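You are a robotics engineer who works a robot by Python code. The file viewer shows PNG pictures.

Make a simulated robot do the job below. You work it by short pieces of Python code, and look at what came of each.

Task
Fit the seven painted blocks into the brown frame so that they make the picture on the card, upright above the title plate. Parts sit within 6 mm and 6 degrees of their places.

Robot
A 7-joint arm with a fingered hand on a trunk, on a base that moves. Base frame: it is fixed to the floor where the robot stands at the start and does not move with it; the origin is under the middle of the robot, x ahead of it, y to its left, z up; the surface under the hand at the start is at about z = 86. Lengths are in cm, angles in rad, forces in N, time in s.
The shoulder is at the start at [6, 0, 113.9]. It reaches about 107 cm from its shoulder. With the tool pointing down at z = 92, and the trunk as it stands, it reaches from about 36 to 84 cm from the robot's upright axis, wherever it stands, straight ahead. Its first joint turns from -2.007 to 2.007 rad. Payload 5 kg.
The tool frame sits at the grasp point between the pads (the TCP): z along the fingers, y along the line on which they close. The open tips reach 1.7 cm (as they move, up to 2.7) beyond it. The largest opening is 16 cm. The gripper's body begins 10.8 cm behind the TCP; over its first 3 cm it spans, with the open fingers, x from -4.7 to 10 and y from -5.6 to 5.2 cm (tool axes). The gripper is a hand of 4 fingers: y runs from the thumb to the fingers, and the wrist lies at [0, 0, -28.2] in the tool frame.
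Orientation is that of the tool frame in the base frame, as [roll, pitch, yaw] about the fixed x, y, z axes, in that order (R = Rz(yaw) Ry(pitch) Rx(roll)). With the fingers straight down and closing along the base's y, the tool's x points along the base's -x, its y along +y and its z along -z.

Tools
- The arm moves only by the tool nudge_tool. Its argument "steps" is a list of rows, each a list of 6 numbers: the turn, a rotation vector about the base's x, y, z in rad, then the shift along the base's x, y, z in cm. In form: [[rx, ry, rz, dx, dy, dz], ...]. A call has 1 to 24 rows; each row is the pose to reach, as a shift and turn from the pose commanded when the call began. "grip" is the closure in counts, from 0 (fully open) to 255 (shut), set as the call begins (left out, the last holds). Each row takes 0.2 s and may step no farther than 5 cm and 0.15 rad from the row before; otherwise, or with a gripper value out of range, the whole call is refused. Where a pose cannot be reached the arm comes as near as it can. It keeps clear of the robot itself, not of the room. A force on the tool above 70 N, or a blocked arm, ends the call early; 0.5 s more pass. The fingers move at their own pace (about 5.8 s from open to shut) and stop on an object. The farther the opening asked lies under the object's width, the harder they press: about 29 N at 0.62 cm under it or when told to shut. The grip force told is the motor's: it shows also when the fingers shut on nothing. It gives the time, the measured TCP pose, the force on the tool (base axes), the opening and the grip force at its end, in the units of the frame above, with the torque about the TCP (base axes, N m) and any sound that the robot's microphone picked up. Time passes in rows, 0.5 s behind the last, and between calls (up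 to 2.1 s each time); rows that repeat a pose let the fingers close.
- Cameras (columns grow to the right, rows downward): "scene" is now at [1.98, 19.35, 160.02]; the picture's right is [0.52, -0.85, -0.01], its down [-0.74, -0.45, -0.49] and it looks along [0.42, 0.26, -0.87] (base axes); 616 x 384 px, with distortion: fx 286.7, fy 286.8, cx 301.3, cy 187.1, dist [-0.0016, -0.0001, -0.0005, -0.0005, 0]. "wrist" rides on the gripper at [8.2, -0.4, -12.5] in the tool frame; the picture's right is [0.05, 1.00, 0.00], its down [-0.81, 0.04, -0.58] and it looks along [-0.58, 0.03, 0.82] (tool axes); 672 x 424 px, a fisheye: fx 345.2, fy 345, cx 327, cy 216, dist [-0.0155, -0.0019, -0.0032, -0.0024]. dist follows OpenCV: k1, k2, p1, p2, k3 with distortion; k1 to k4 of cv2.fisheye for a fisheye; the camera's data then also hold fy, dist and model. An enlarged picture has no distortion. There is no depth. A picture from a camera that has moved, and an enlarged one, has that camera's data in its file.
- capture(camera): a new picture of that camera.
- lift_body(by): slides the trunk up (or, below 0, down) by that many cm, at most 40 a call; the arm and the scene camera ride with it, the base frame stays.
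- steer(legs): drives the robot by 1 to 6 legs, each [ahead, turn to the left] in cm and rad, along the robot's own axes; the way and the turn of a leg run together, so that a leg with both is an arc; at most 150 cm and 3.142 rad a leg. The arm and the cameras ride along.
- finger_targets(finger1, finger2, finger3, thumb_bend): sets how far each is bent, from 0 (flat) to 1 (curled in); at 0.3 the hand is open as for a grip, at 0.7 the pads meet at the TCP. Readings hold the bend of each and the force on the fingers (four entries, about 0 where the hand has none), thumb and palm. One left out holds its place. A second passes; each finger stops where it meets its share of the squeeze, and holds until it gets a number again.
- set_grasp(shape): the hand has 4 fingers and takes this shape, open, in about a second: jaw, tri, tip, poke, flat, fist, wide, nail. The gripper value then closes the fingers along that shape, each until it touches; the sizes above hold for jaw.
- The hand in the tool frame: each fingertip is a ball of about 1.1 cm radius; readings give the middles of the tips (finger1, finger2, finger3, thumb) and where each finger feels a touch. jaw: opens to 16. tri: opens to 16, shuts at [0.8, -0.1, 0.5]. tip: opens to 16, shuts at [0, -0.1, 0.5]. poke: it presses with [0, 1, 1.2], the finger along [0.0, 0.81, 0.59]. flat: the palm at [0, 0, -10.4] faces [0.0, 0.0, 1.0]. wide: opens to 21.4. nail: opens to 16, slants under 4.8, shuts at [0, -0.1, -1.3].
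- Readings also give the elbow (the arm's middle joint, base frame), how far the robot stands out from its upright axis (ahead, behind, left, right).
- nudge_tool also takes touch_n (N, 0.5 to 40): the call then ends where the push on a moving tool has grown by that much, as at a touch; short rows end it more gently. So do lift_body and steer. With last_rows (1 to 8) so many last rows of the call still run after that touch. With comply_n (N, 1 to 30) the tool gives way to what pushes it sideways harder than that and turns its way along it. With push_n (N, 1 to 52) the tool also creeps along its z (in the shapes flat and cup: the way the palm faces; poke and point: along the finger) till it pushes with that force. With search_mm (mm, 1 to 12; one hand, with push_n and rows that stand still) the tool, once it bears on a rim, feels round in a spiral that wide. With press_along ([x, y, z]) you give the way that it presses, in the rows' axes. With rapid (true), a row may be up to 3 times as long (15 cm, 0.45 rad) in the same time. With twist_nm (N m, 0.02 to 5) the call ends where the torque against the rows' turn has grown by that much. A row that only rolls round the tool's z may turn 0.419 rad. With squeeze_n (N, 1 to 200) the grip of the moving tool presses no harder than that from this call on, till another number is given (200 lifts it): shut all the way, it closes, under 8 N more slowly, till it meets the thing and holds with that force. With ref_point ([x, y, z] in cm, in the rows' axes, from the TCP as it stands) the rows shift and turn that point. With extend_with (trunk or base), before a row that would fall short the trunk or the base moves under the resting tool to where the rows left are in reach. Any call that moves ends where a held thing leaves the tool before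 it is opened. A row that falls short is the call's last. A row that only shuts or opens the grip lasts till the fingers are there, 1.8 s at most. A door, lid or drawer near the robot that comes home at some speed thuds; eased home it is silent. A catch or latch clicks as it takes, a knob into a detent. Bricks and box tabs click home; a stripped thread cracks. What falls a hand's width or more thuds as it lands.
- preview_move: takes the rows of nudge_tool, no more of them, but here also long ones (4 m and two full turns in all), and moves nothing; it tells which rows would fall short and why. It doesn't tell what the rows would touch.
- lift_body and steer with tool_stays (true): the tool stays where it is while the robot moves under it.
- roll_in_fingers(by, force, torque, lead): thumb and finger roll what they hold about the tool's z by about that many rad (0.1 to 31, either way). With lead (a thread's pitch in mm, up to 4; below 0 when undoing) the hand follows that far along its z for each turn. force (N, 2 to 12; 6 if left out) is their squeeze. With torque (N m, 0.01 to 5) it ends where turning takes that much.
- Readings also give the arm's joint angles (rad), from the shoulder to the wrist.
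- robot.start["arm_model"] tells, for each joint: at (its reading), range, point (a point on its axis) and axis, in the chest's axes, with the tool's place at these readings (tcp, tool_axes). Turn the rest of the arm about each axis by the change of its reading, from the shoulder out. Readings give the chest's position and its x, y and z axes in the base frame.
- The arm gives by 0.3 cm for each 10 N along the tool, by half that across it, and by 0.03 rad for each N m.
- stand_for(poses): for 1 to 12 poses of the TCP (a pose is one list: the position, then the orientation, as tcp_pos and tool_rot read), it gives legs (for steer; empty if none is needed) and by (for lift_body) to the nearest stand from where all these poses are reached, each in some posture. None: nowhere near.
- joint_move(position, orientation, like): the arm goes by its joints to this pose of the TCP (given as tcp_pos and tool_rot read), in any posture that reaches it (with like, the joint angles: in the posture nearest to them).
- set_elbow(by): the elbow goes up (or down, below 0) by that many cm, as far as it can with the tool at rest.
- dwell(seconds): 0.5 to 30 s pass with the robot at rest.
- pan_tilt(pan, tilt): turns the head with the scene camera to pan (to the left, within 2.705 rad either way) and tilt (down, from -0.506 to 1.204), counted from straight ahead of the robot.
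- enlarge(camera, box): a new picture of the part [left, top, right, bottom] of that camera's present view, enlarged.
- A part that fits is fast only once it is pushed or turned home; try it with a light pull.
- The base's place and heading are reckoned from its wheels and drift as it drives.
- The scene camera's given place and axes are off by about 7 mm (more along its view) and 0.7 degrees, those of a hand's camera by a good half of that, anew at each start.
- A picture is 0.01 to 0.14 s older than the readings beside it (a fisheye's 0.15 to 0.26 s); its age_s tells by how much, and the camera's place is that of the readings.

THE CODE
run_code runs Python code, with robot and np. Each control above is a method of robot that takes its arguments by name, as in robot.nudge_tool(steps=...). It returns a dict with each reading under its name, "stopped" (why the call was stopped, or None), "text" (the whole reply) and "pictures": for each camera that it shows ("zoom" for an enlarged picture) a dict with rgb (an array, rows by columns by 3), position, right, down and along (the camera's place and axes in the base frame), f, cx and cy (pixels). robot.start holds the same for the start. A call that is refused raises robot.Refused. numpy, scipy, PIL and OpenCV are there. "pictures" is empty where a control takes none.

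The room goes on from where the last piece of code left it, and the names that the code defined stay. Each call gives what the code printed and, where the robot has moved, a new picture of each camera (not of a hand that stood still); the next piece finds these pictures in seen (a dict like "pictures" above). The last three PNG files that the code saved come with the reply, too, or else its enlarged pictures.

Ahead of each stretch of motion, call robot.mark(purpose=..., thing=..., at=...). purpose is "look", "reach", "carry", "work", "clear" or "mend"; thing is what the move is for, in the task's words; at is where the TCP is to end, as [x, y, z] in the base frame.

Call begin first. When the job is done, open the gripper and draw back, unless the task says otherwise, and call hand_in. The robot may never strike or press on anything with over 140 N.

Request:
begin()

```text
The code runs in /workdir/runs/start0.
clock: 0.0
tcp_pos: [44.23, -14.59, 116.82]
tool_rot: [-3.141, -0.001, 3.141]
ft_force: [-0.3, 0.8, 0.6]
wrist_torque: [0.01, -0.01, 0.0]
gripper_width: 15.98
finger_force: 0.2
shape: jaw
bend: [0.3, 0.3, 0.3, 0.3]
finger forces: [0.1, 0.1, 0.1, 0.0, 0.0, 0.1]
fingertips: [[2.99, 9.04, 0.66], [0.04, 9.1, 0.66], [-3.02, 9.02, 0.7], [0.02, -9.12, 0.36]]
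joint angles: [0.246, -0.093, -0.124, 1.951, -0.449, 1.511, -2.379]
elbow: [6.06, -0.53, 152.78]
trunk travel left (down, up): [-74.8, 24.2]
robot x, y, heading: [0.32, -0.19, 0.002]
stands out: [50.9, 30.2, 34.5, 34.5]
chest position: [1.32, 0.04, 114.18]
chest axes: [[0.9999, 0.0, -0.0122], [0.0, 1.0, 0.0], [0.0122, 0.0, 0.9999]]
head pan, tilt: [0.55, 1.047]
at 0 s; pictures: scene, wrist
```

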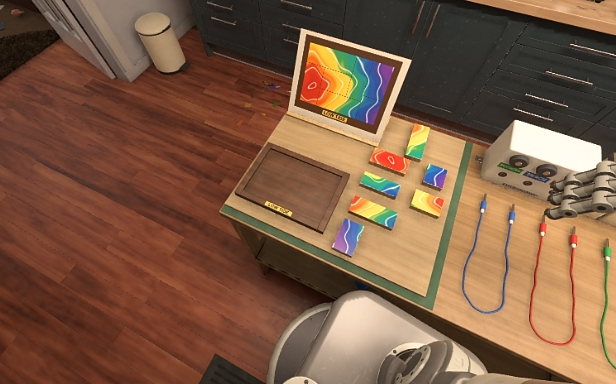

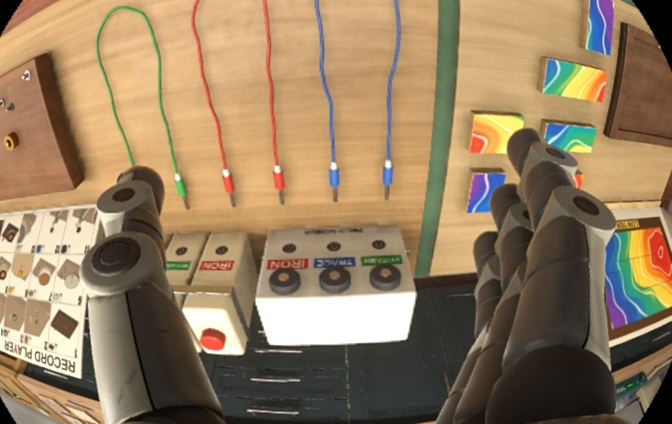

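```python
from PIL import Image
import cv2
print(robot.start.keys())
for k,v in robot.start['pictures'].items():
    print(k,{a:b for a,b in v.items() if a!='rgb'})
print(robot.start['arm_model'])
z1=robot.enlarge(camera='scene',box=[280,20,420,150])
z2=robot.enlarge(camera='scene',box=[320,115,460,265])
z3=robot.enlarge(camera='scene',box=[220,130,360,245])
for z in (z1,z2,z3):
    print(z['text']); print({a:(b if a!='rgb' else b.shape) for a,b in z['pictures']['zoom'].items()})
```

```text
dict_keys(['stopped', 'text', 'clock', 'tcp_pos', 'tool_rot', 'ft_force', 'wrist_torque', 'gripper_width', 'finger_force', 'shape', 'bend', 'finger forces', 'fingertips', 'joint angles', 'elbow', 'trunk travel left (down, up)', 'robot x, y, heading', 'stands out', 'chest position', 'chest axes', 'head pan, tilt', 'pictures', 'arm_model'])
scene {'position': array([  1.98,  19.35, 160.02]), 'right': array([ 0.5221, -0.8529, -0.0063]), 'down': array([-0.7448, -0.4523, -0.4906]), 'along': array([ 0.4156,  0.2609, -0.8714]), 'f': 286.7, 'cx': 301.3, 'cy': 187.1, 'fy': 286.8, 'dist': array([-0.0016, -0.0001, -0.0005, -0.0005,  0.    ]), 'model': 'radial', 'age_s': 0.048}
wrist {'position': array([ 36.12, -14.92, 129.45]), 'right': array([-5.170e-02,  9.987e-01,  3.000e-04]), 'down': array([0.8155, 0.042 , 0.5771]), 'along': array([ 0.5764,  0.0301, -0.8166]), 'f': 345.2, 'cx': 327.0, 'cy': 216.0, 'fy': 345.0, 'dist': array([-0.0155, -0.0019, -0.0032, -0.0024]), 'model': 'fisheye', 'age_s': 0.183}
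{'at': [0.24679, -0.09268, -0.12392, 1.95163, -0.44785, 1.51128, -2.37958], 'range': [[-1.95477, 1.95477], [-0.31416, 2.70526], [-2.56563, 2.56563], [0.03491, 2.56563], [-2.86234, 2.86234], [-2.86234, 2.86234], [-3.00197, 3.00197]], 'point': [[4.74, 0.0, -10.18], [4.61, 0.0, -0.18], [3.43, 0.26, 11.36], [4.33, -0.56, 38.71], [16.62, -5.33, 39.06], [40.63, -14.52, 31.74], [40.8, -14.52, 24.75]], 'axis': [[0.0122, 0.0, -0.9999], [0.2443, 0.9697, 0.003], [-0.1019, 0.0226, 0.9945], [0.3617, 0.9322, 0.0159], [0.8982, -0.3439, -0.2738], [0.6379, 0.5981, -0.4851], [0.0235, 0.0003, -0.9997]], 'slides': [False, False, False, False, False, False, False], 'tcp': [41.29, -14.51, 3.58], 'tool_axes': [[-0.9997, -0.0001, -0.0235], [-0.0001, 1.0, 0.0003], [0.0235, 0.0003, -0.9997]]}
2.96 times; it has an f, cx and cy of its own
{'position': array([  1.98,  19.35, 160.02]), 'right': array([ 0.5221, -0.8529, -0.0063]), 'down': array([-0.7448, -0.4523, -0.4906]), 'along': array([ 0.4156,  0.2609, -0.8714]), 'f': 848.8, 'cx': 163.4, 'cy': 494.7, 'age_s': 0.048, 'rgb': (385, 616, 3)}
2.56 times; it has an f, cx and cy of its own
{'position': array([  1.98,  19.35, 160.02]), 'right': array([ 0.5221, -0.8529, -0.0063]), 'down': array([-0.7448, -0.4523, -0.4906]), 'along': array([ 0.4156,  0.2609, -0.8714]), 'f': 735.1, 'cx': 80.0, 'cy': 184.8, 'age_s': 0.048, 'rgb': (385, 616, 3)}
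3.35 times; it has an f, cx and cy of its own
{'position': array([  1.98,  19.35, 160.02]), 'right': array([ 0.5221, -0.8529, -0.0063]), 'down': array([-0.7448, -0.4523, -0.4906]), 'along': array([ 0.4156,  0.2609, -0.8714]), 'f': 959.3, 'cx': 345.6, 'cy': 191.0, 'age_s': 0.048, 'rgb': (385, 616, 3)}
at 0 s; pictures: 002_zoom.png, 003_zoom.png, 004_zoom.png
```

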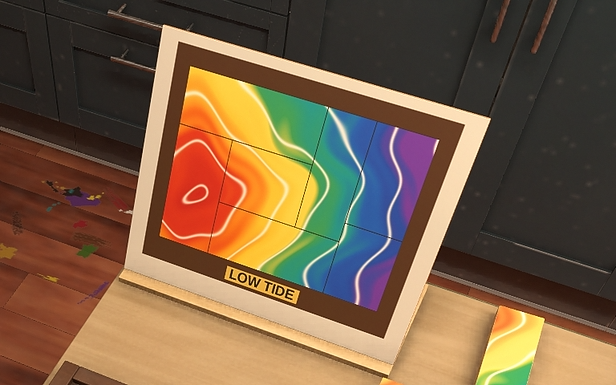

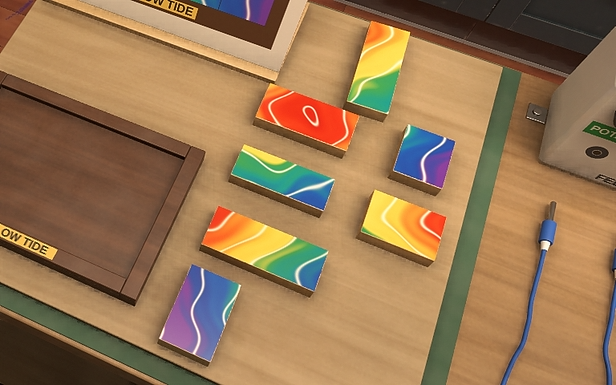

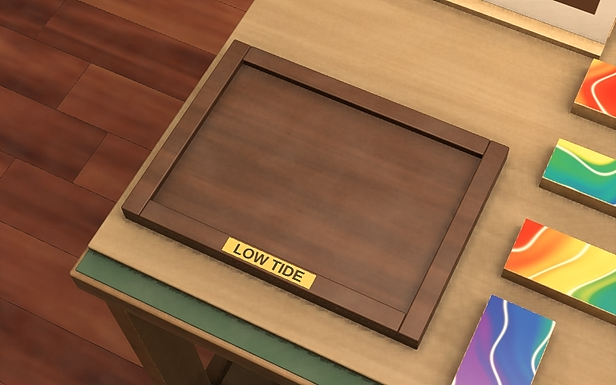

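```python
def proj(p,P):
    P=np.asarray(P,float); d=P-p['position']
    x=d@p['right']; y=d@p['down']; z=d@p['along']
    f=p['f']; fy=p.get('fy',f)
    if p.get('model')=='fisheye':
        r=np.hypot(x,y); th=np.arctan2(r,z); k=p['dist']
        td=th*(1+k[0]*th**2+k[1]*th**4+k[2]*th**6+k[3]*th**8)
        s=td/np.maximum(r,1e-9)
        return np.stack([p['cx']+f*x*s,p['cy']+fy*y*s],-1)
    x=x/z;y=y/z
    if p.get('model')=='radial':
        k1,k2,p1,p2,k3=p['dist']; r2=x*x+y*y; c=1+k1*r2+k2*r2**2+k3*r2**3
        x,y=x*c+2*p1*x*y+p2*(r2+2*x*x), y*c+p1*(r2+2*y*y)+2*p2*x*y
    return np.stack([p['cx']+f*x,p['cy']+fy*y],-1)
def ray(p,uv):
    uv=np.asarray(uv,float); f=p['f']; fy=p.get('fy',f)
    x=(uv[...,0]-p['cx'])/f; y=(uv[...,1]-p['cy'])/fy
    if p.get('model')=='fisheye':
        td=np.hypot(x,y); th=td.copy(); k=p['dist']
        for i in range(20): th=td/(1+k[0]*th**2+k[1]*th**4+k[2]*th**6+k[3]*th**8)
        s=np.tan(th)/np.maximum(td,1e-9); x=x*s;y=y*s
    d=x[...,None]*p['right']+y[...,None]*p['down']+p['along']
    return d/np.linalg.norm(d,axis=-1,keepdims=True)
def unproj(p,uv,z):
    d=ray(p,uv); t=(z-p['position'][2])/d[...,2]
    return p['position']+d*t[...,None]
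def topview(p,xr,yr,z,s=20):
    # image up = +x, image right = -y
    W=int((yr[1]-yr[0])*s);H=int((xr[1]-xr[0])*s)
    u,v=np.meshgrid(np.arange(W),np.arange(H))
    P=np.stack([xr[1]-v/s,yr[1]-u/s,np.full(u.shape,z)],-1)
    m=proj(p,P).astype(np.float32)
    im=cv2.remap(np.ascontiguousarray(p['rgb']),m[...,0],m[...,1],cv2.INTER_CUBIC)
    h,w=p['rgb'].shape[:2]
    ok=(m[...,0]>1)&(m[...,0]<w-2)&(m[...,1]>1)&(m[...,1]<h-2)
    return im,ok
def zoom(cam,u,v,k=6):
    W,H=(616,384) if cam=='scene' else (672,424)
    w=W/k/2;h=H/k/2
    u=min(max(u,w),W-w);v=min(max(v,h),H-h)
    return robot.enlarge(camera=cam,box=[u-w,v-h,u+w,v+h])['pictures']['zoom']
def mosaic(ps,xr,yr,z,s=20):
    acc=None
    for p in ps:
        im,ok=topview(p,xr,yr,z,s)
        if acc is None: acc=np.zeros(im.shape);n=np.zeros(ok.shape)
        acc+=im*ok[...,None];n+=ok
    return (acc/np.maximum(n,1)[...,None]).astype(np.uint8)
S0=robot.start['pictures']['scene'];W0=robot.start['pictures']['wrist']
Z0=[zoom('scene',u,v) for u in (265,345,425) for v in (140,190,240)]
im=mosaic(Z0,(25,75),(0,62),88,20)
Image.fromarray(im).save('top.png')
card=zoom('scene',346,86,4)
Image.fromarray(card['rgb']).resize((1232,770),Image.BICUBIC).save('card.png')
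im,_=topview(W0,(25,75),(0,62),88,20);Image.fromarray(im).save('topw.png')
```

```text
at 0 s; pictures: top.png, card.png, topw.png
```

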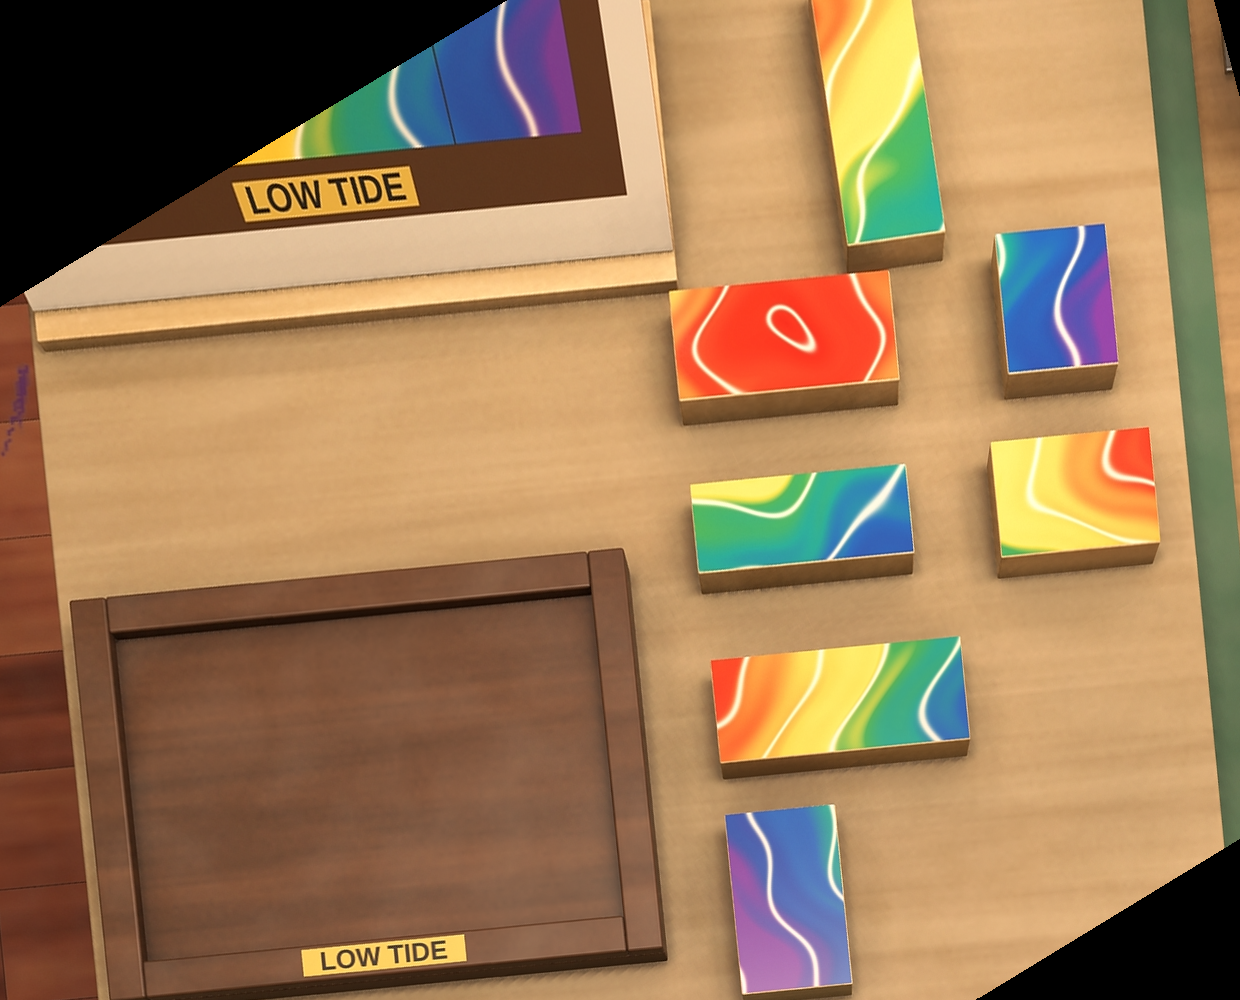

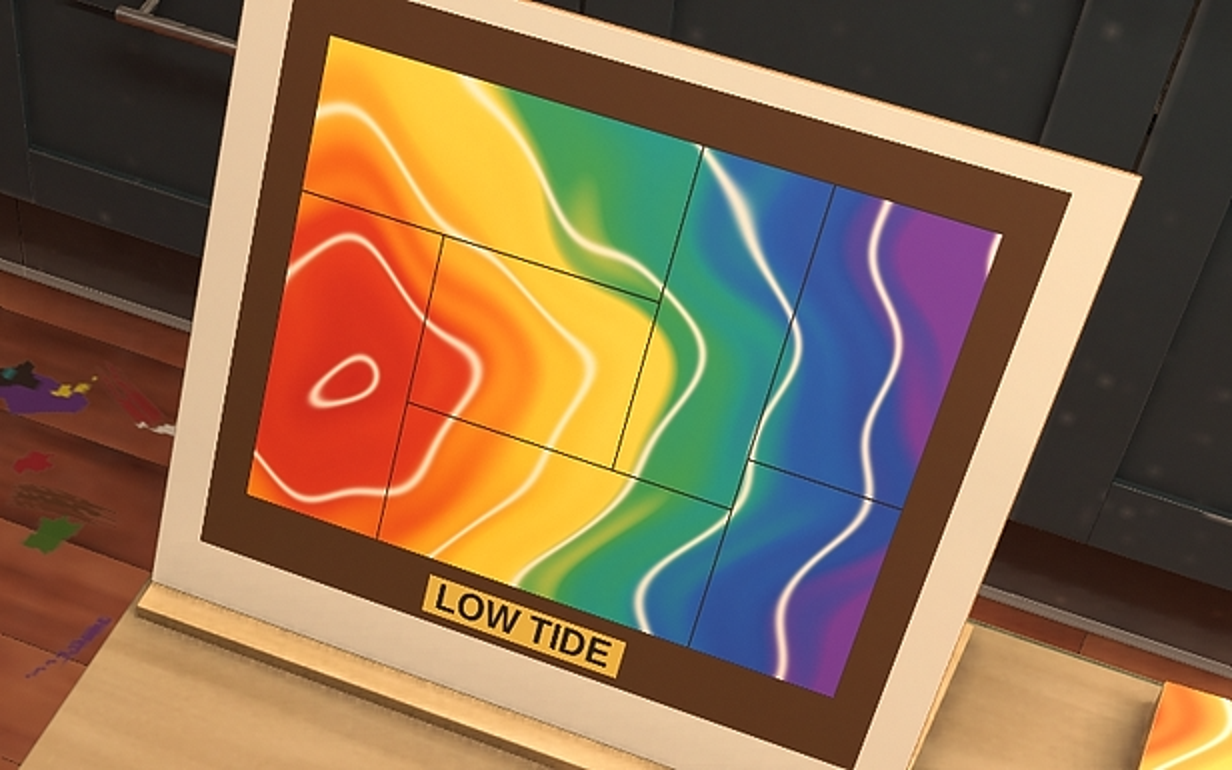

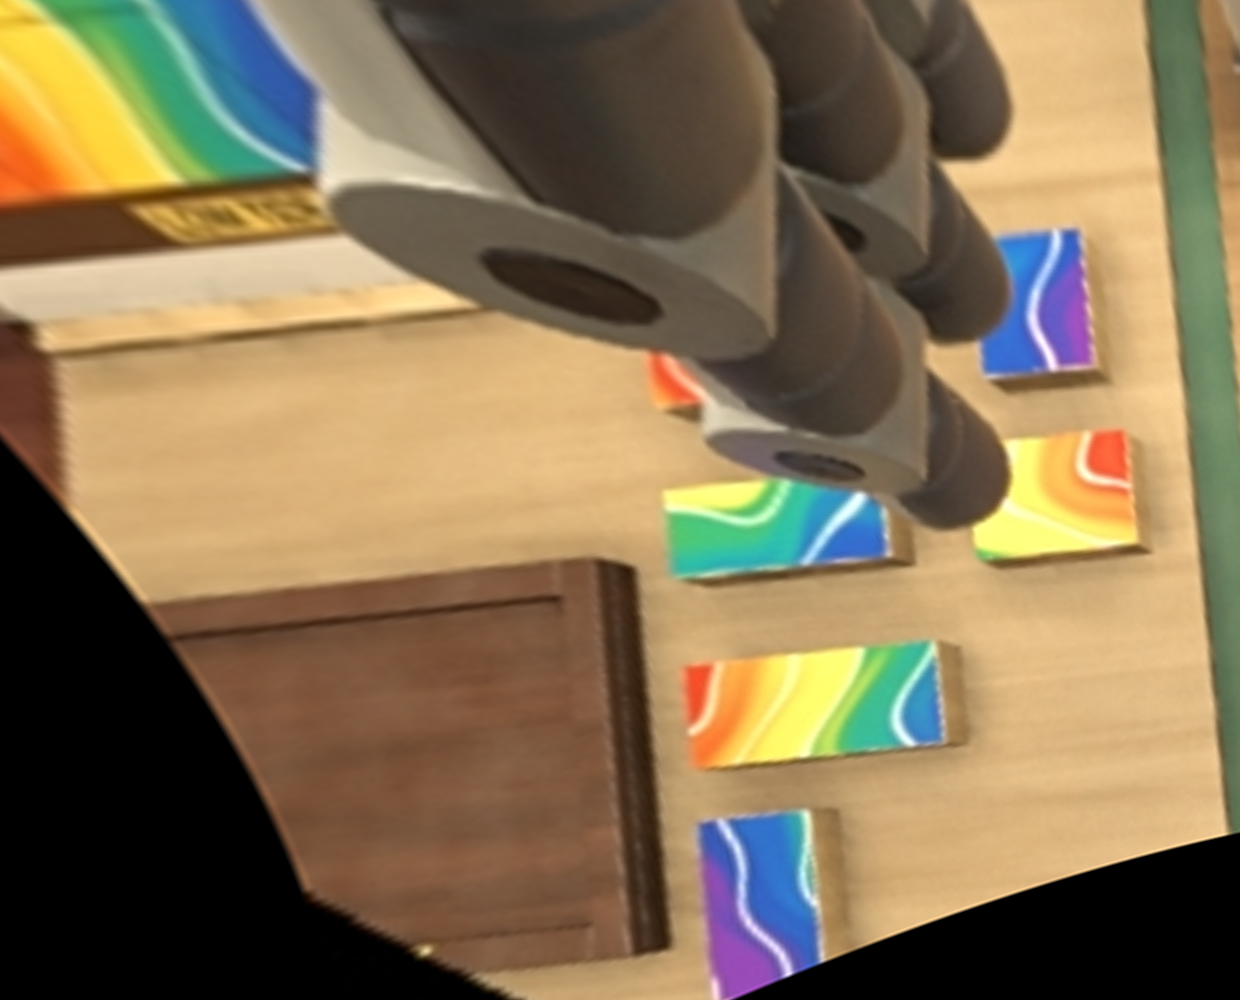

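```python
Z0+= [zoom('scene',u,v) for u,v in ((420,120),(350,260),(290,215),(290,165),(385,175),(385,215))]
WZ0=[zoom('wrist',u,v,5) for u,v in ((500,160),(570,110),(590,40),(620,120),(500,200))]
im=mosaic(Z0,(20,80),(-2,64),89,18)
Image.fromarray(im).save('top.png')
src=np.float32([[330,36],[1003,235],[834,697],[247,493]])/2-0.25
Wc,Hc=1200,825
Hm=cv2.getPerspectiveTransform(src,np.float32([[0,0],[Wc,0],[Wc,Hc],[0,Hc]])+50)
cr=cv2.warpPerspective(card['rgb'],Hm,(Wc+100,Hc+100),flags=cv2.INTER_CUBIC)
Image.fromarray(cr).save('cardr.png')
im=mosaic(WZ0,(20,80),(-2,64),89,18)
Image.fromarray(im).save('topw.png')
print({a:(b if a!='rgb' else b.shape) for a,b in WZ0[0].items()})
```

```text
{'position': array([ 36.12, -14.92, 129.45]), 'right': array([-5.170e-02,  9.987e-01,  3.000e-04]), 'down': array([0.8155, 0.042 , 0.5771]), 'along': array([ 0.5764,  0.0301, -0.8166]), 'f': 1195.7, 'cx': -379.4, 'cy': 575.7, 'age_s': 0.183, 'rgb': (672, 672, 3)}
at 0 s; pictures: top.png, cardr.png, topw.png
```

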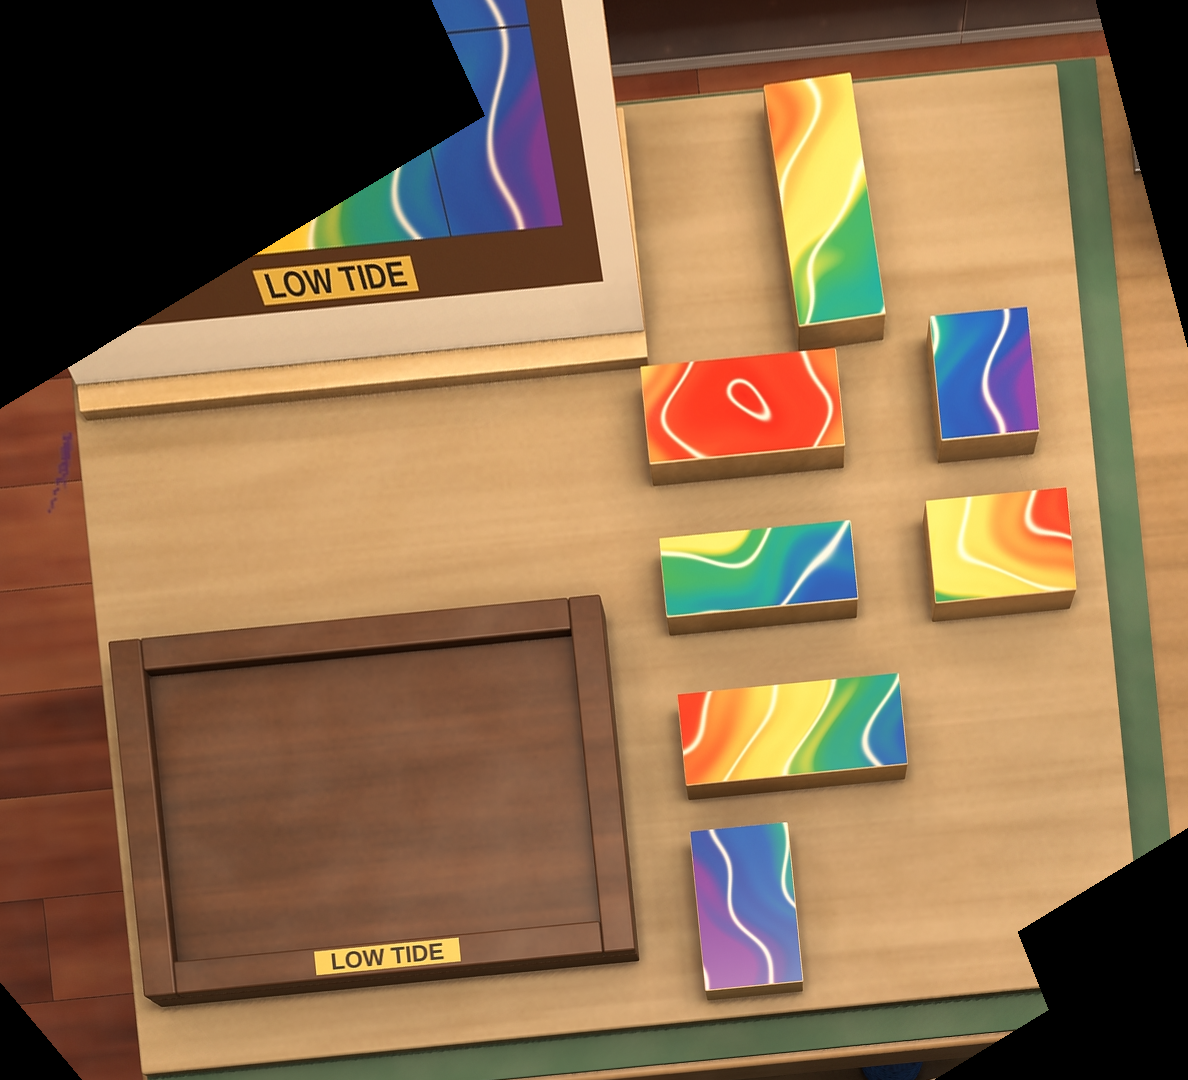

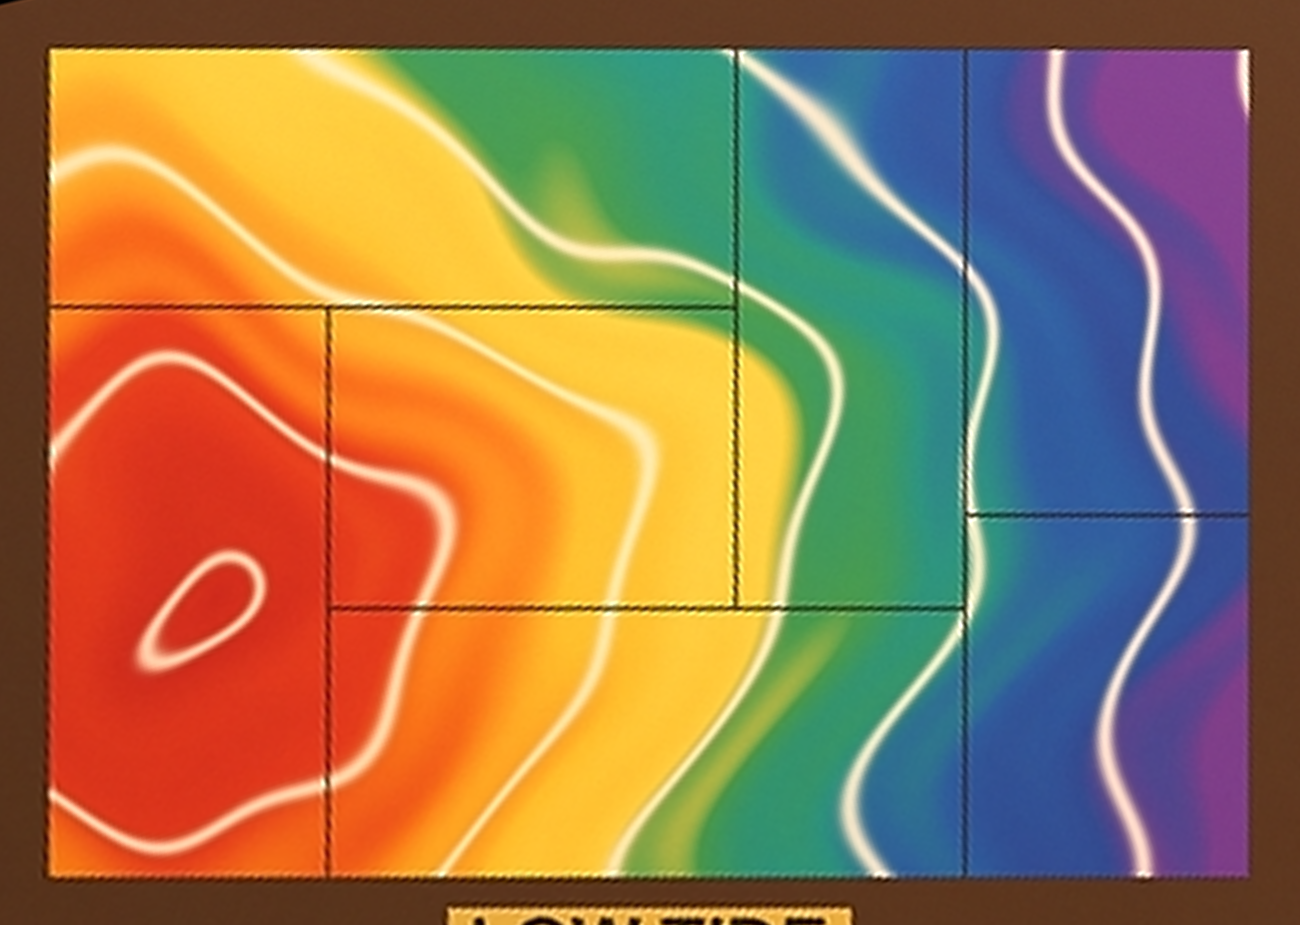

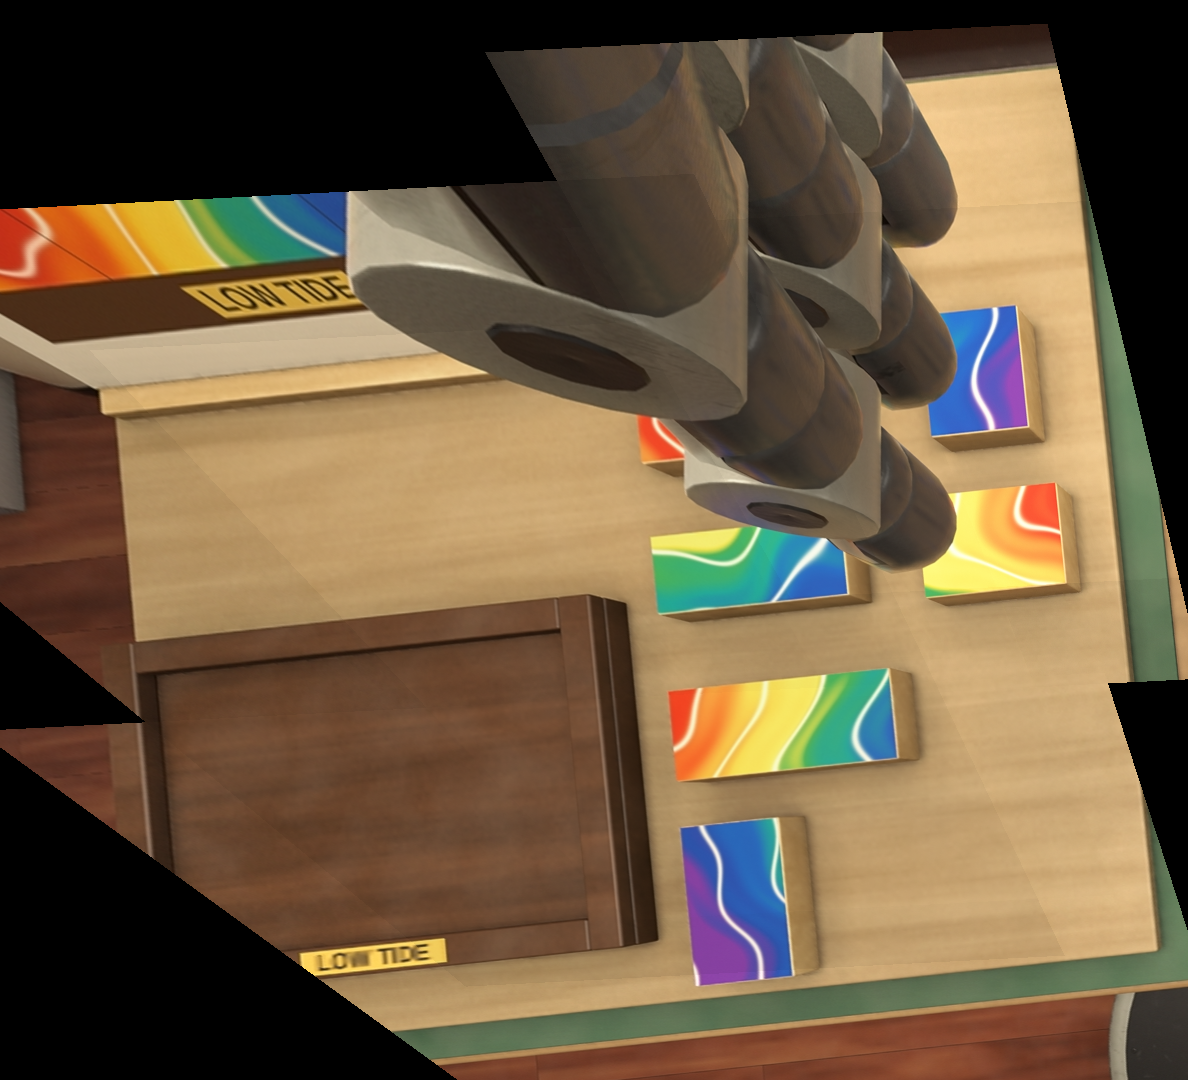

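```python
from scipy.spatial.transform import Rotation as Rot
from scipy.optimize import least_squares
from scipy.ndimage import map_coordinates, gaussian_filter
def corr(p,c):
    q=dict(p); R=np.stack([p['right'],p['down'],p['along']],1)
    U,_,Vt=np.linalg.svd(R);R=U@Vt
    q['position']=p['position']+R@np.asarray(c[:3]); R=R@Rot.from_rotvec(c[3:6]).as_matrix()
    q['right'],q['down'],q['along']=R.T
    return q
px={'A':[(764,86),(851,73),(885,313),(799,326)],'R':[(641,366),(836,348),(845,445),(650,463)],
'Q':[(929,316),(1027,307),(1039,431),(941,440)],'D':[(659,538),(851,520),(858,599),(667,617)],
'C':[(926,501),(1066,488),(1076,589),(935,602)],'E':[(678,695),(899,674),(908,764),(686,785)],
'P':[(691,832),(787,823),(803,982),(706,991)],'Fo':[(109,642),(600,595),(636,948),(145,995)],'Fi':[(144,669),(571,629),(601,922),(174,962)]}
pw={'Q':[None,(1017,306),(1029,427),(931,436)],'C':[None,(1056,483),(1066,584),(926,597)],'D':[(651,537),None,(848,594),(658,613)],
'E':[(669,691),(889,668),(898,758),(677,780)],'P':[(681,827),(777,817),(793,975),(696,985)],'Fo':[None,(590,595),(623,945),None],'Fi':[None,(560,629),(587,920),None]}
t2w=lambda uv:np.array([80-uv[1]/18,64-uv[0]/18,89.])
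def tri(o1,d1,o2,d2):
    t=np.linalg.lstsq(np.stack([d1,-d2],1),o2-o1,rcond=None)[0]
    a=o1+t[0]*d1;b=o2+t[1]*d2
    return (a+b)/2,np.linalg.norm(a-b)
np.set_printoptions(precision=3,suppress=True,linewidth=160)
for k in pw:
    for a,b in zip(px[k],pw[k]):
        if b: print(k,*tri(S0['position'],t2w(a)-S0['position'],W0['position'],t2w(b)-W0['position']))
M0={}
for k in px:
    P=np.array([t2w(a) for a in px[k]]); P=S0['position']+(P-S0['position'])*(160.02-89.7)/(160.02-89)
    c=P.mean(0); ex=(P[0]+P[1]-P[2]-P[3])/2; ey=(P[0]+P[3]-P[1]-P[2])/2
    a1=np.arctan2(ex[1],ex[0]);a2=np.arctan2(-ey[0],ey[1]);lx=np.linalg.norm(ex);ly=np.linalg.norm(ey)
    M0[k]=np.array([c[0],c[1],(a1*lx+a2*ly)/(lx+ly),lx,ly]); print(k,M0[k],np.degrees([a1,a2]))
a=zoom('wrist',625,100,6);b=zoom('wrist',560,90,6);c=zoom('scene',335,190,6)
```

```text
Q [62.448  7.073 89.694] 0.15458500626868613
Q [55.806  6.418 89.592] 0.3341947031055994
Q [55.347 11.813 89.535] 0.3235200521805096
C [52.729  4.938 89.552] 0.40681836717510134
C [47.207  4.399 89.492] 0.45124679985434785
C [46.545 12.16  89.374] 0.4092281945144586
D [49.959 27.375 89.366] 0.16504283132922204
D [46.698 16.419 89.404] 0.4156556400953662
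D [45.715 26.973 89.313] 0.333448053739378
E [41.416 26.377 89.294] 0.3575597965009532
E [42.612 14.174 89.355] 0.49384117930840765
E [37.659 13.695 89.314] 0.5257849522923951
E [36.49  25.963 89.24 ] 0.42819969460698426
P [33.886 25.696 89.27 ] 0.465424453358045
P [34.413 20.395 89.263] 0.522784898146119
P [25.656 19.554 89.18 ] 0.6113010491866174
P [25.13  24.912 89.196] 0.5544222494139855
Fo [46.746 30.624 89.459] 0.16266122230131808
Fo [27.411 28.739 89.406] 0.4786479929116127
Fi [44.864 32.226 89.487] 0.18593521330610688
Fi [28.81  30.65  89.474] 0.44353055629201904
A [68.257 18.192  0.144 13.338  4.812] [8.18  8.547]
R [56.925 22.689  0.092  5.359 10.772] [5.301 5.274]
Q [58.686  9.432  0.094  6.853  5.413] [5.528 5.247]
D [47.959 21.823  0.094  4.365 10.58 ] [5.423 5.37 ]
C [49.252  8.511  0.093  5.58   7.762] [5.373 5.286]
E [39.103 19.952  0.094  4.973 12.239] [5.395 5.416]
P [29.339 22.483  0.096  8.788  5.331] [5.568 5.328]
Fo [35.5   43.069  0.098 19.519 27.132] [5.823 5.468]
Fi [35.472 43.069  0.097 16.202 23.591] [5.846 5.352]
at 0 s; pictures: 026_zoom.png, 027_zoom.png, 028_zoom.png
```

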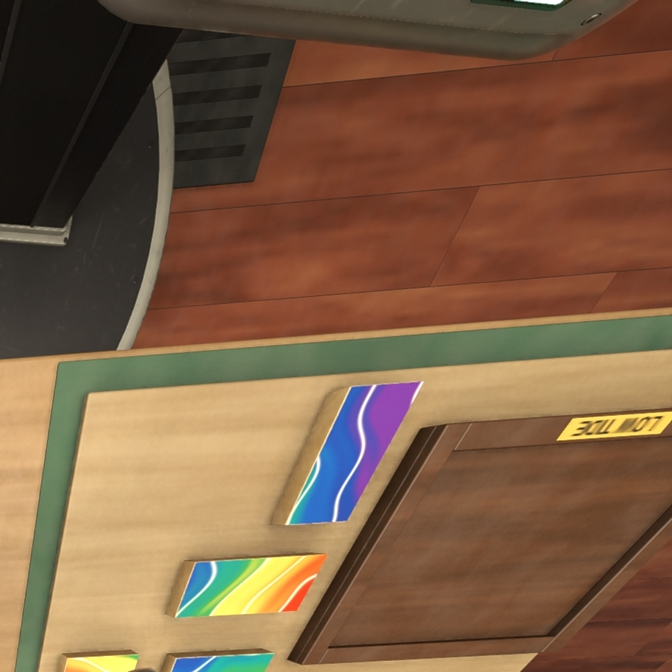

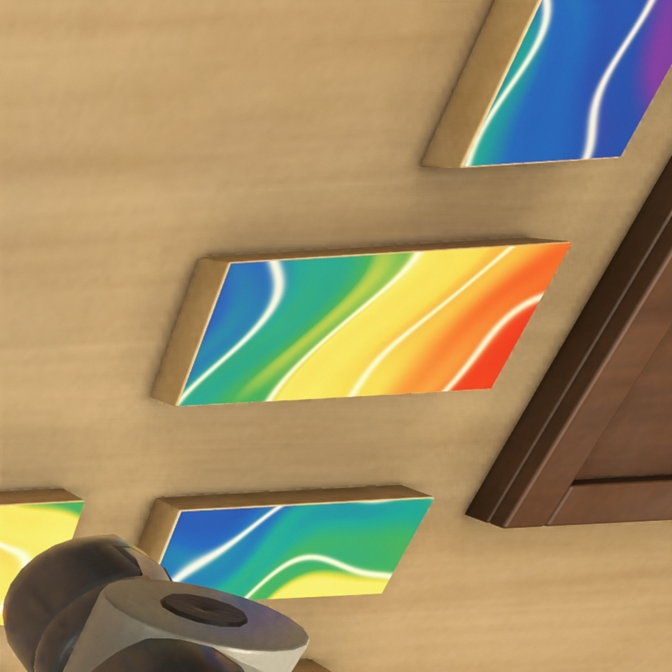

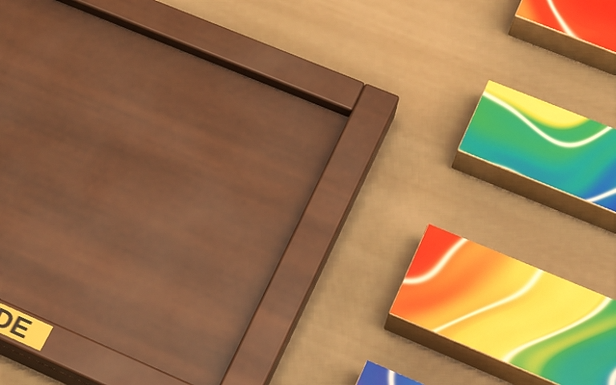

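```python
R0=np.diag([-1.,1,-1])
def Rpsi(deg): return Rot.from_euler('z',deg,degrees=True).as_matrix()@R0
def Rof(r): return Rot.from_euler('xyz',r['tool_rot']).as_matrix()
last=robot.start
def prev(seq,psi0=0):
    p0=np.array(last['tcp_pos'])
    rows=[[0,0,np.radians(s[3]-psi0),*(np.array(s[:3])-p0)] for s in seq]
    try:
        r=robot.preview_move(steps=rows); return r['text']
    except robot.Refused as e: return 'REF '+str(e)
th=5.4
print(prev([(58.7,9.4,96,th),(58.7,9.4,90,th),(58.7,9.4,96,th),(32,33.8,96,th),(32,33.8,91,th)]))
print(prev([(32,33.8,96,th),(29.6,22.5,96,th),(29.6,22.5,90,th),(29.6,22.5,96,th),(35,28,96,th-90),(40,34.5,96,th-180),(40,34.5,91,th-180)]))
print(prev([(40,20,100,th-90),(40,34.5,96,th-180),(68.5,18,96,th-177),(68.5,18,90,th-177),(68.5,18,96,th-177),(40.5,48.5,96,th-90),(40.5,48.5,91,th-90)]))
print(prev([(40,20,100,th-90),(57,22.7,90,th-90),(32,52,91,th-180),(39,20,90,th-90),(30,42.5,91,th-90),(48,22,90,th-90),(38.5,39.5,91,th)]))
print(prev([(38.5,39.5,96,th),(49.3,8.5,96,th+90),(49.3,8.5,90,th+90),(42,25,96,th),(35.5,45,91,th-90)]))
print(prev([(38.5,39.5,96,th),(49.3,8.5,96,th-90),(49.3,8.5,90,th-90),(42,25,96,th),(35.5,45,91,th+90)]))
print(prev([(38.5,39.5,96,th),(49.3,8.5,96,th-90),(49.3,8.5,90,th-90),(42,25,96,th-180),(35.5,45,91,th-270)]))
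```

```text
every row is in reach
fingertips at the last pose, as now bent (base frame): [[27.9, 42.6, 90.3], [30.9, 42.9, 90.3], [33.9, 43.1, 90.3], [32.6, 24.7, 90.6]]
every row is in reach
fingertips at the last pose, as now bent (base frame): [[43.6, 25.9, 90.3], [40.6, 25.6, 90.3], [37.6, 25.4, 90.3], [38.9, 43.8, 90.6]]
every row is in reach
fingertips at the last pose, as now bent (base frame): [[48.9, 52.4, 90.3], [49.2, 49.5, 90.3], [49.5, 46.5, 90.3], [31.1, 47.7, 90.6]]
every row is in reach
fingertips at the last pose, as now bent (base frame): [[34.4, 48.3, 90.3], [37.4, 48.6, 90.3], [40.4, 48.8, 90.3], [39.1, 30.4, 90.6]]
every row is in reach
fingertips at the last pose, as now bent (base frame): [[43.9, 48.9, 90.3], [44.2, 46.0, 90.3], [44.5, 43.0, 90.3], [26.1, 44.2, 90.6]]
every row is in reach
fingertips at the last pose, as now bent (base frame): [[26.6, 41.3, 90.3], [26.3, 44.3, 90.3], [26.0, 47.2, 90.3], [44.4, 46.0, 90.6]]
every row is in reach
fingertips at the last pose, as now bent (base frame): [[26.6, 41.3, 90.3], [26.3, 44.3, 90.3], [26.0, 47.2, 90.3], [44.4, 46.0, 90.6]]
at 0 s; pictures: scene, wrist
```

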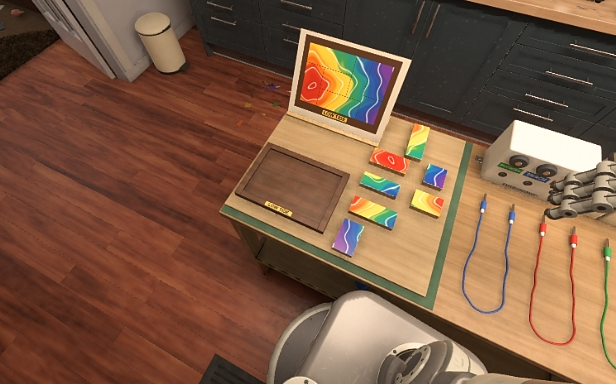

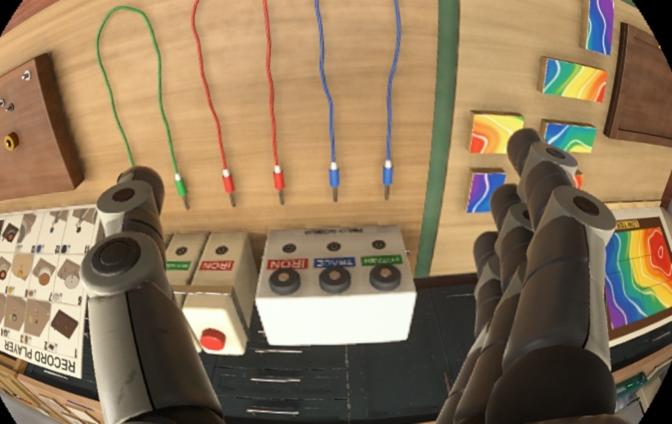

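```python
print('box',unproj(S0,(481,178),86),unproj(S0,(514,121),98))
# card pose
K=np.array([[card['f'],0,card['cx']],[0,card['f'],card['cy']],[0,0,1]])
ok,rv,tv=cv2.solvePnP(np.float32([[0,0,0],[23.4,0,0],[23.4,16,0],[0,16,0]]),src,K,None,flags=cv2.SOLVEPNP_IPPE)
Rc=np.stack([card['right'],card['down'],card['along']],1);Rr=cv2.Rodrigues(rv)[0]
for q in ([-3.8,-3.8,0],[27.2,-3.8,0],[27.2,20.5,0],[-3.8,20.5,0]): print('card',card['position']+Rc@(Rr@np.array(q)+tv[:,0]))
cmd={'p':np.array(last['tcp_pos']),'R':Rof(last)}
def show(r):
    R=Rof(r);p=np.array(r['tcp_pos'])
    e=Rot.from_matrix(R@R0.T).as_euler('xyz',degrees=True)
    print('t',r['clock'],'stop',r['stopped'],'| tcp',p,'eul',e,'F',r['ft_force'],'w',r['gripper_width'],'ff',r['finger_force'],r['finger forces'])
    print('  tips',r['fingertips'],'z',(p+np.array(r['fingertips'])@R.T)[:,2],'q',r['joint angles'])
def run(poses,**kw):
    global last
    rows=[];pv=np.zeros(3)
    for p,R in poses:
        rv=Rot.from_matrix(R@cmd['R'].T).as_rotvec();n=np.linalg.norm(rv)
        if n>1e-6:
            alt=rv*(n-2*np.pi)/n
            if np.linalg.norm(alt-pv)<np.linalg.norm(rv-pv): rv=alt
        pv=rv; rows.append([float(x) for x in (*rv,*(p-cmd['p']))])
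    r=robot.nudge_tool(steps=rows,**kw); last=r
    if r['stopped']: cmd['p']=np.array(r['tcp_pos']);cmd['R']=Rof(r)
    else: cmd['p']=np.array(poses[-1][0],float);cmd['R']=poses[-1][1]
    show(r); return r
ss=lambda t:(lambda u:u*u*(3-2*u))(np.clip(t,0,1))
p0=cmd['p'].copy();p1=np.array([58.9,9.3,96.5]);n=18
poses=[]
for i in range(1,n+1):
    t=i/n;p=p0+(p1-p0)*np.array([ss(t/0.85),ss(t/0.85),ss((t-0.1)/0.9)])
    poses.append((p,Rpsi(th*ss(t))))
robot.mark(purpose='reach',thing='small blue painted block',at=[58.9,9.3,90.5])
r=run(poses,grip=135)
print(r['text'])
```

```text
box [67.967 -2.977 86.   ] [81.199 -2.403 98.   ]
card [ 65.78   59.086 115.147]
card [ 68.575  28.211 115.299]
card [58.226 27.167 93.337]
card [55.432 58.042 93.185]
t 4.6 stop None | tcp [58.65  9.31 96.61] eul [0.034 0.172 5.42 ] F [0.4, -1.2, -0.4] w 7.55 ff 0.0 [0.0, 0.1, 0.1, 0.0, 0.0, 0.0]
  tips [[2.99, 4.77, 0.59], [-0.01, 4.78, 0.61], [-3.06, 4.83, 0.62], [0.01, -4.98, 0.4]] z [96.032 96.003 95.984 96.207] q [-0.08, 0.426, 0.12, 1.848, -0.335, 1.009, -1.7]
clock: 4.6
tcp_pos: [58.65, 9.31, 96.61]
tool_rot: [3.141, -0.003, -3.047]
ft_force: [0.4, -1.2, -0.4]
wrist_torque: [-0.02, 0.0, -0.01]
gripper_width: 7.55
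finger_force: 0.0
shape: jaw
bend: [0.51, 0.51, 0.51, 0.51]
finger forces: [0.0, 0.1, 0.1, 0.0, 0.0, 0.0]
fingertips: [[2.99, 4.77, 0.59], [-0.01, 4.78, 0.61], [-3.06, 4.83, 0.62], [0.01, -4.98, 0.4]]
joint angles: [-0.08, 0.426, 0.12, 1.848, -0.335, 1.009, -1.7]
elbow: [25.45, 2.1, 147.75]
joints allow a turn about the tool's z of: [6.283, -1.745]
trunk travel left (down, up): [-74.8, 24.2]
robot x, y, heading: [0.32, -0.19, 0.002]
stands out: [64.7, 30.2, 34.5, 34.5]
chest position: [1.32, 0.05, 114.18]
chest axes: [[0.9999, 0.0, -0.0122], [0.0, 1.0, -0.0001], [0.0122, 0.0001, 0.9999]]
head pan, tilt: [0.55, 1.047]
at 5 s; pictures: scene, wrist
```

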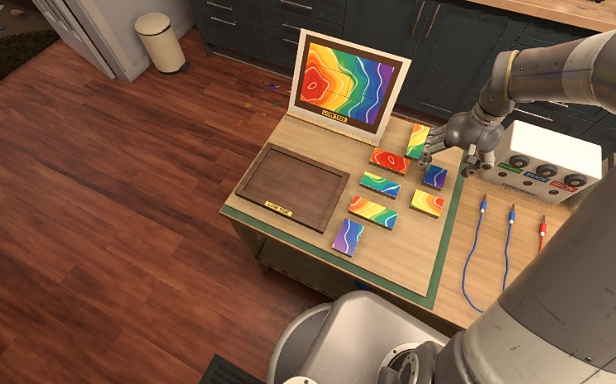

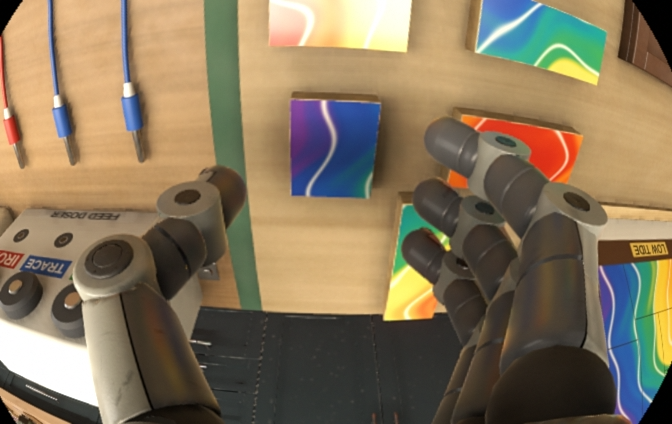

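```python
r1=last;W1=seen['wrist'];S1=seen['scene']
def wz(box): return robot.enlarge(camera='wrist',box=box)['pictures']['zoom']
WZ1=[wz([250,65,410,225]),wz([430,0,620,130]),wz([250,0,430,100]),wz([370,100,560,330]),wz([160,120,300,260]),wz([380,110,500,290])]
for p in WZ1: print(p['f'],p['cx'],p['cy'],p['rgb'].shape,p['position'])
print(W1['position'],S1['position'],S1['along'])
Image.fromarray(np.vstack([np.hstack([p['rgb'] for p in WZ1[:3]]),np.hstack([p['rgb'] for p in WZ1[3:]])])).save('a.png')
SZ1=zoom('scene',455,155,6)
Image.fromarray(SZ1['rgb']).resize((1232,770),Image.BICUBIC).save('b.png')
for rr,W in ((robot.start,W0),(r1,W1)):
    R=Rof(rr);print(R.T@(W['position']-rr['tcp_pos']),R.T@W['right'],R.T@W['along'])
```

```text
1322.9 322.5 635.8 (672, 672, 3) [ 50.64   8.22 109.1 ]
549.8 -173.3 719.9 (672, 672, 3) [ 50.64   8.22 109.1 ]
1070.6 284.4 929.9 (672, 672, 3) [ 50.64   8.22 109.1 ]
797.5 -54.7 339.1 (672, 672, 3) [ 50.64   8.22 109.1 ]
1442.1 785.2 460.9 (672, 672, 3) [ 50.64   8.22 109.1 ]
1137.8 -77.9 398.8 (672, 672, 3) [ 50.64   8.22 109.1 ]
[ 50.64   8.22 109.1 ] [  1.97  19.36 160.02] [ 0.416  0.261 -0.871]
[  8.122  -0.342 -12.622] [ 0.052  0.999 -0.001] [-0.577  0.031  0.816]
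[  8.115  -0.321 -12.466] [ 0.053  0.999 -0.002] [-0.575  0.032  0.818]
at 5 s; pictures: b.png
```

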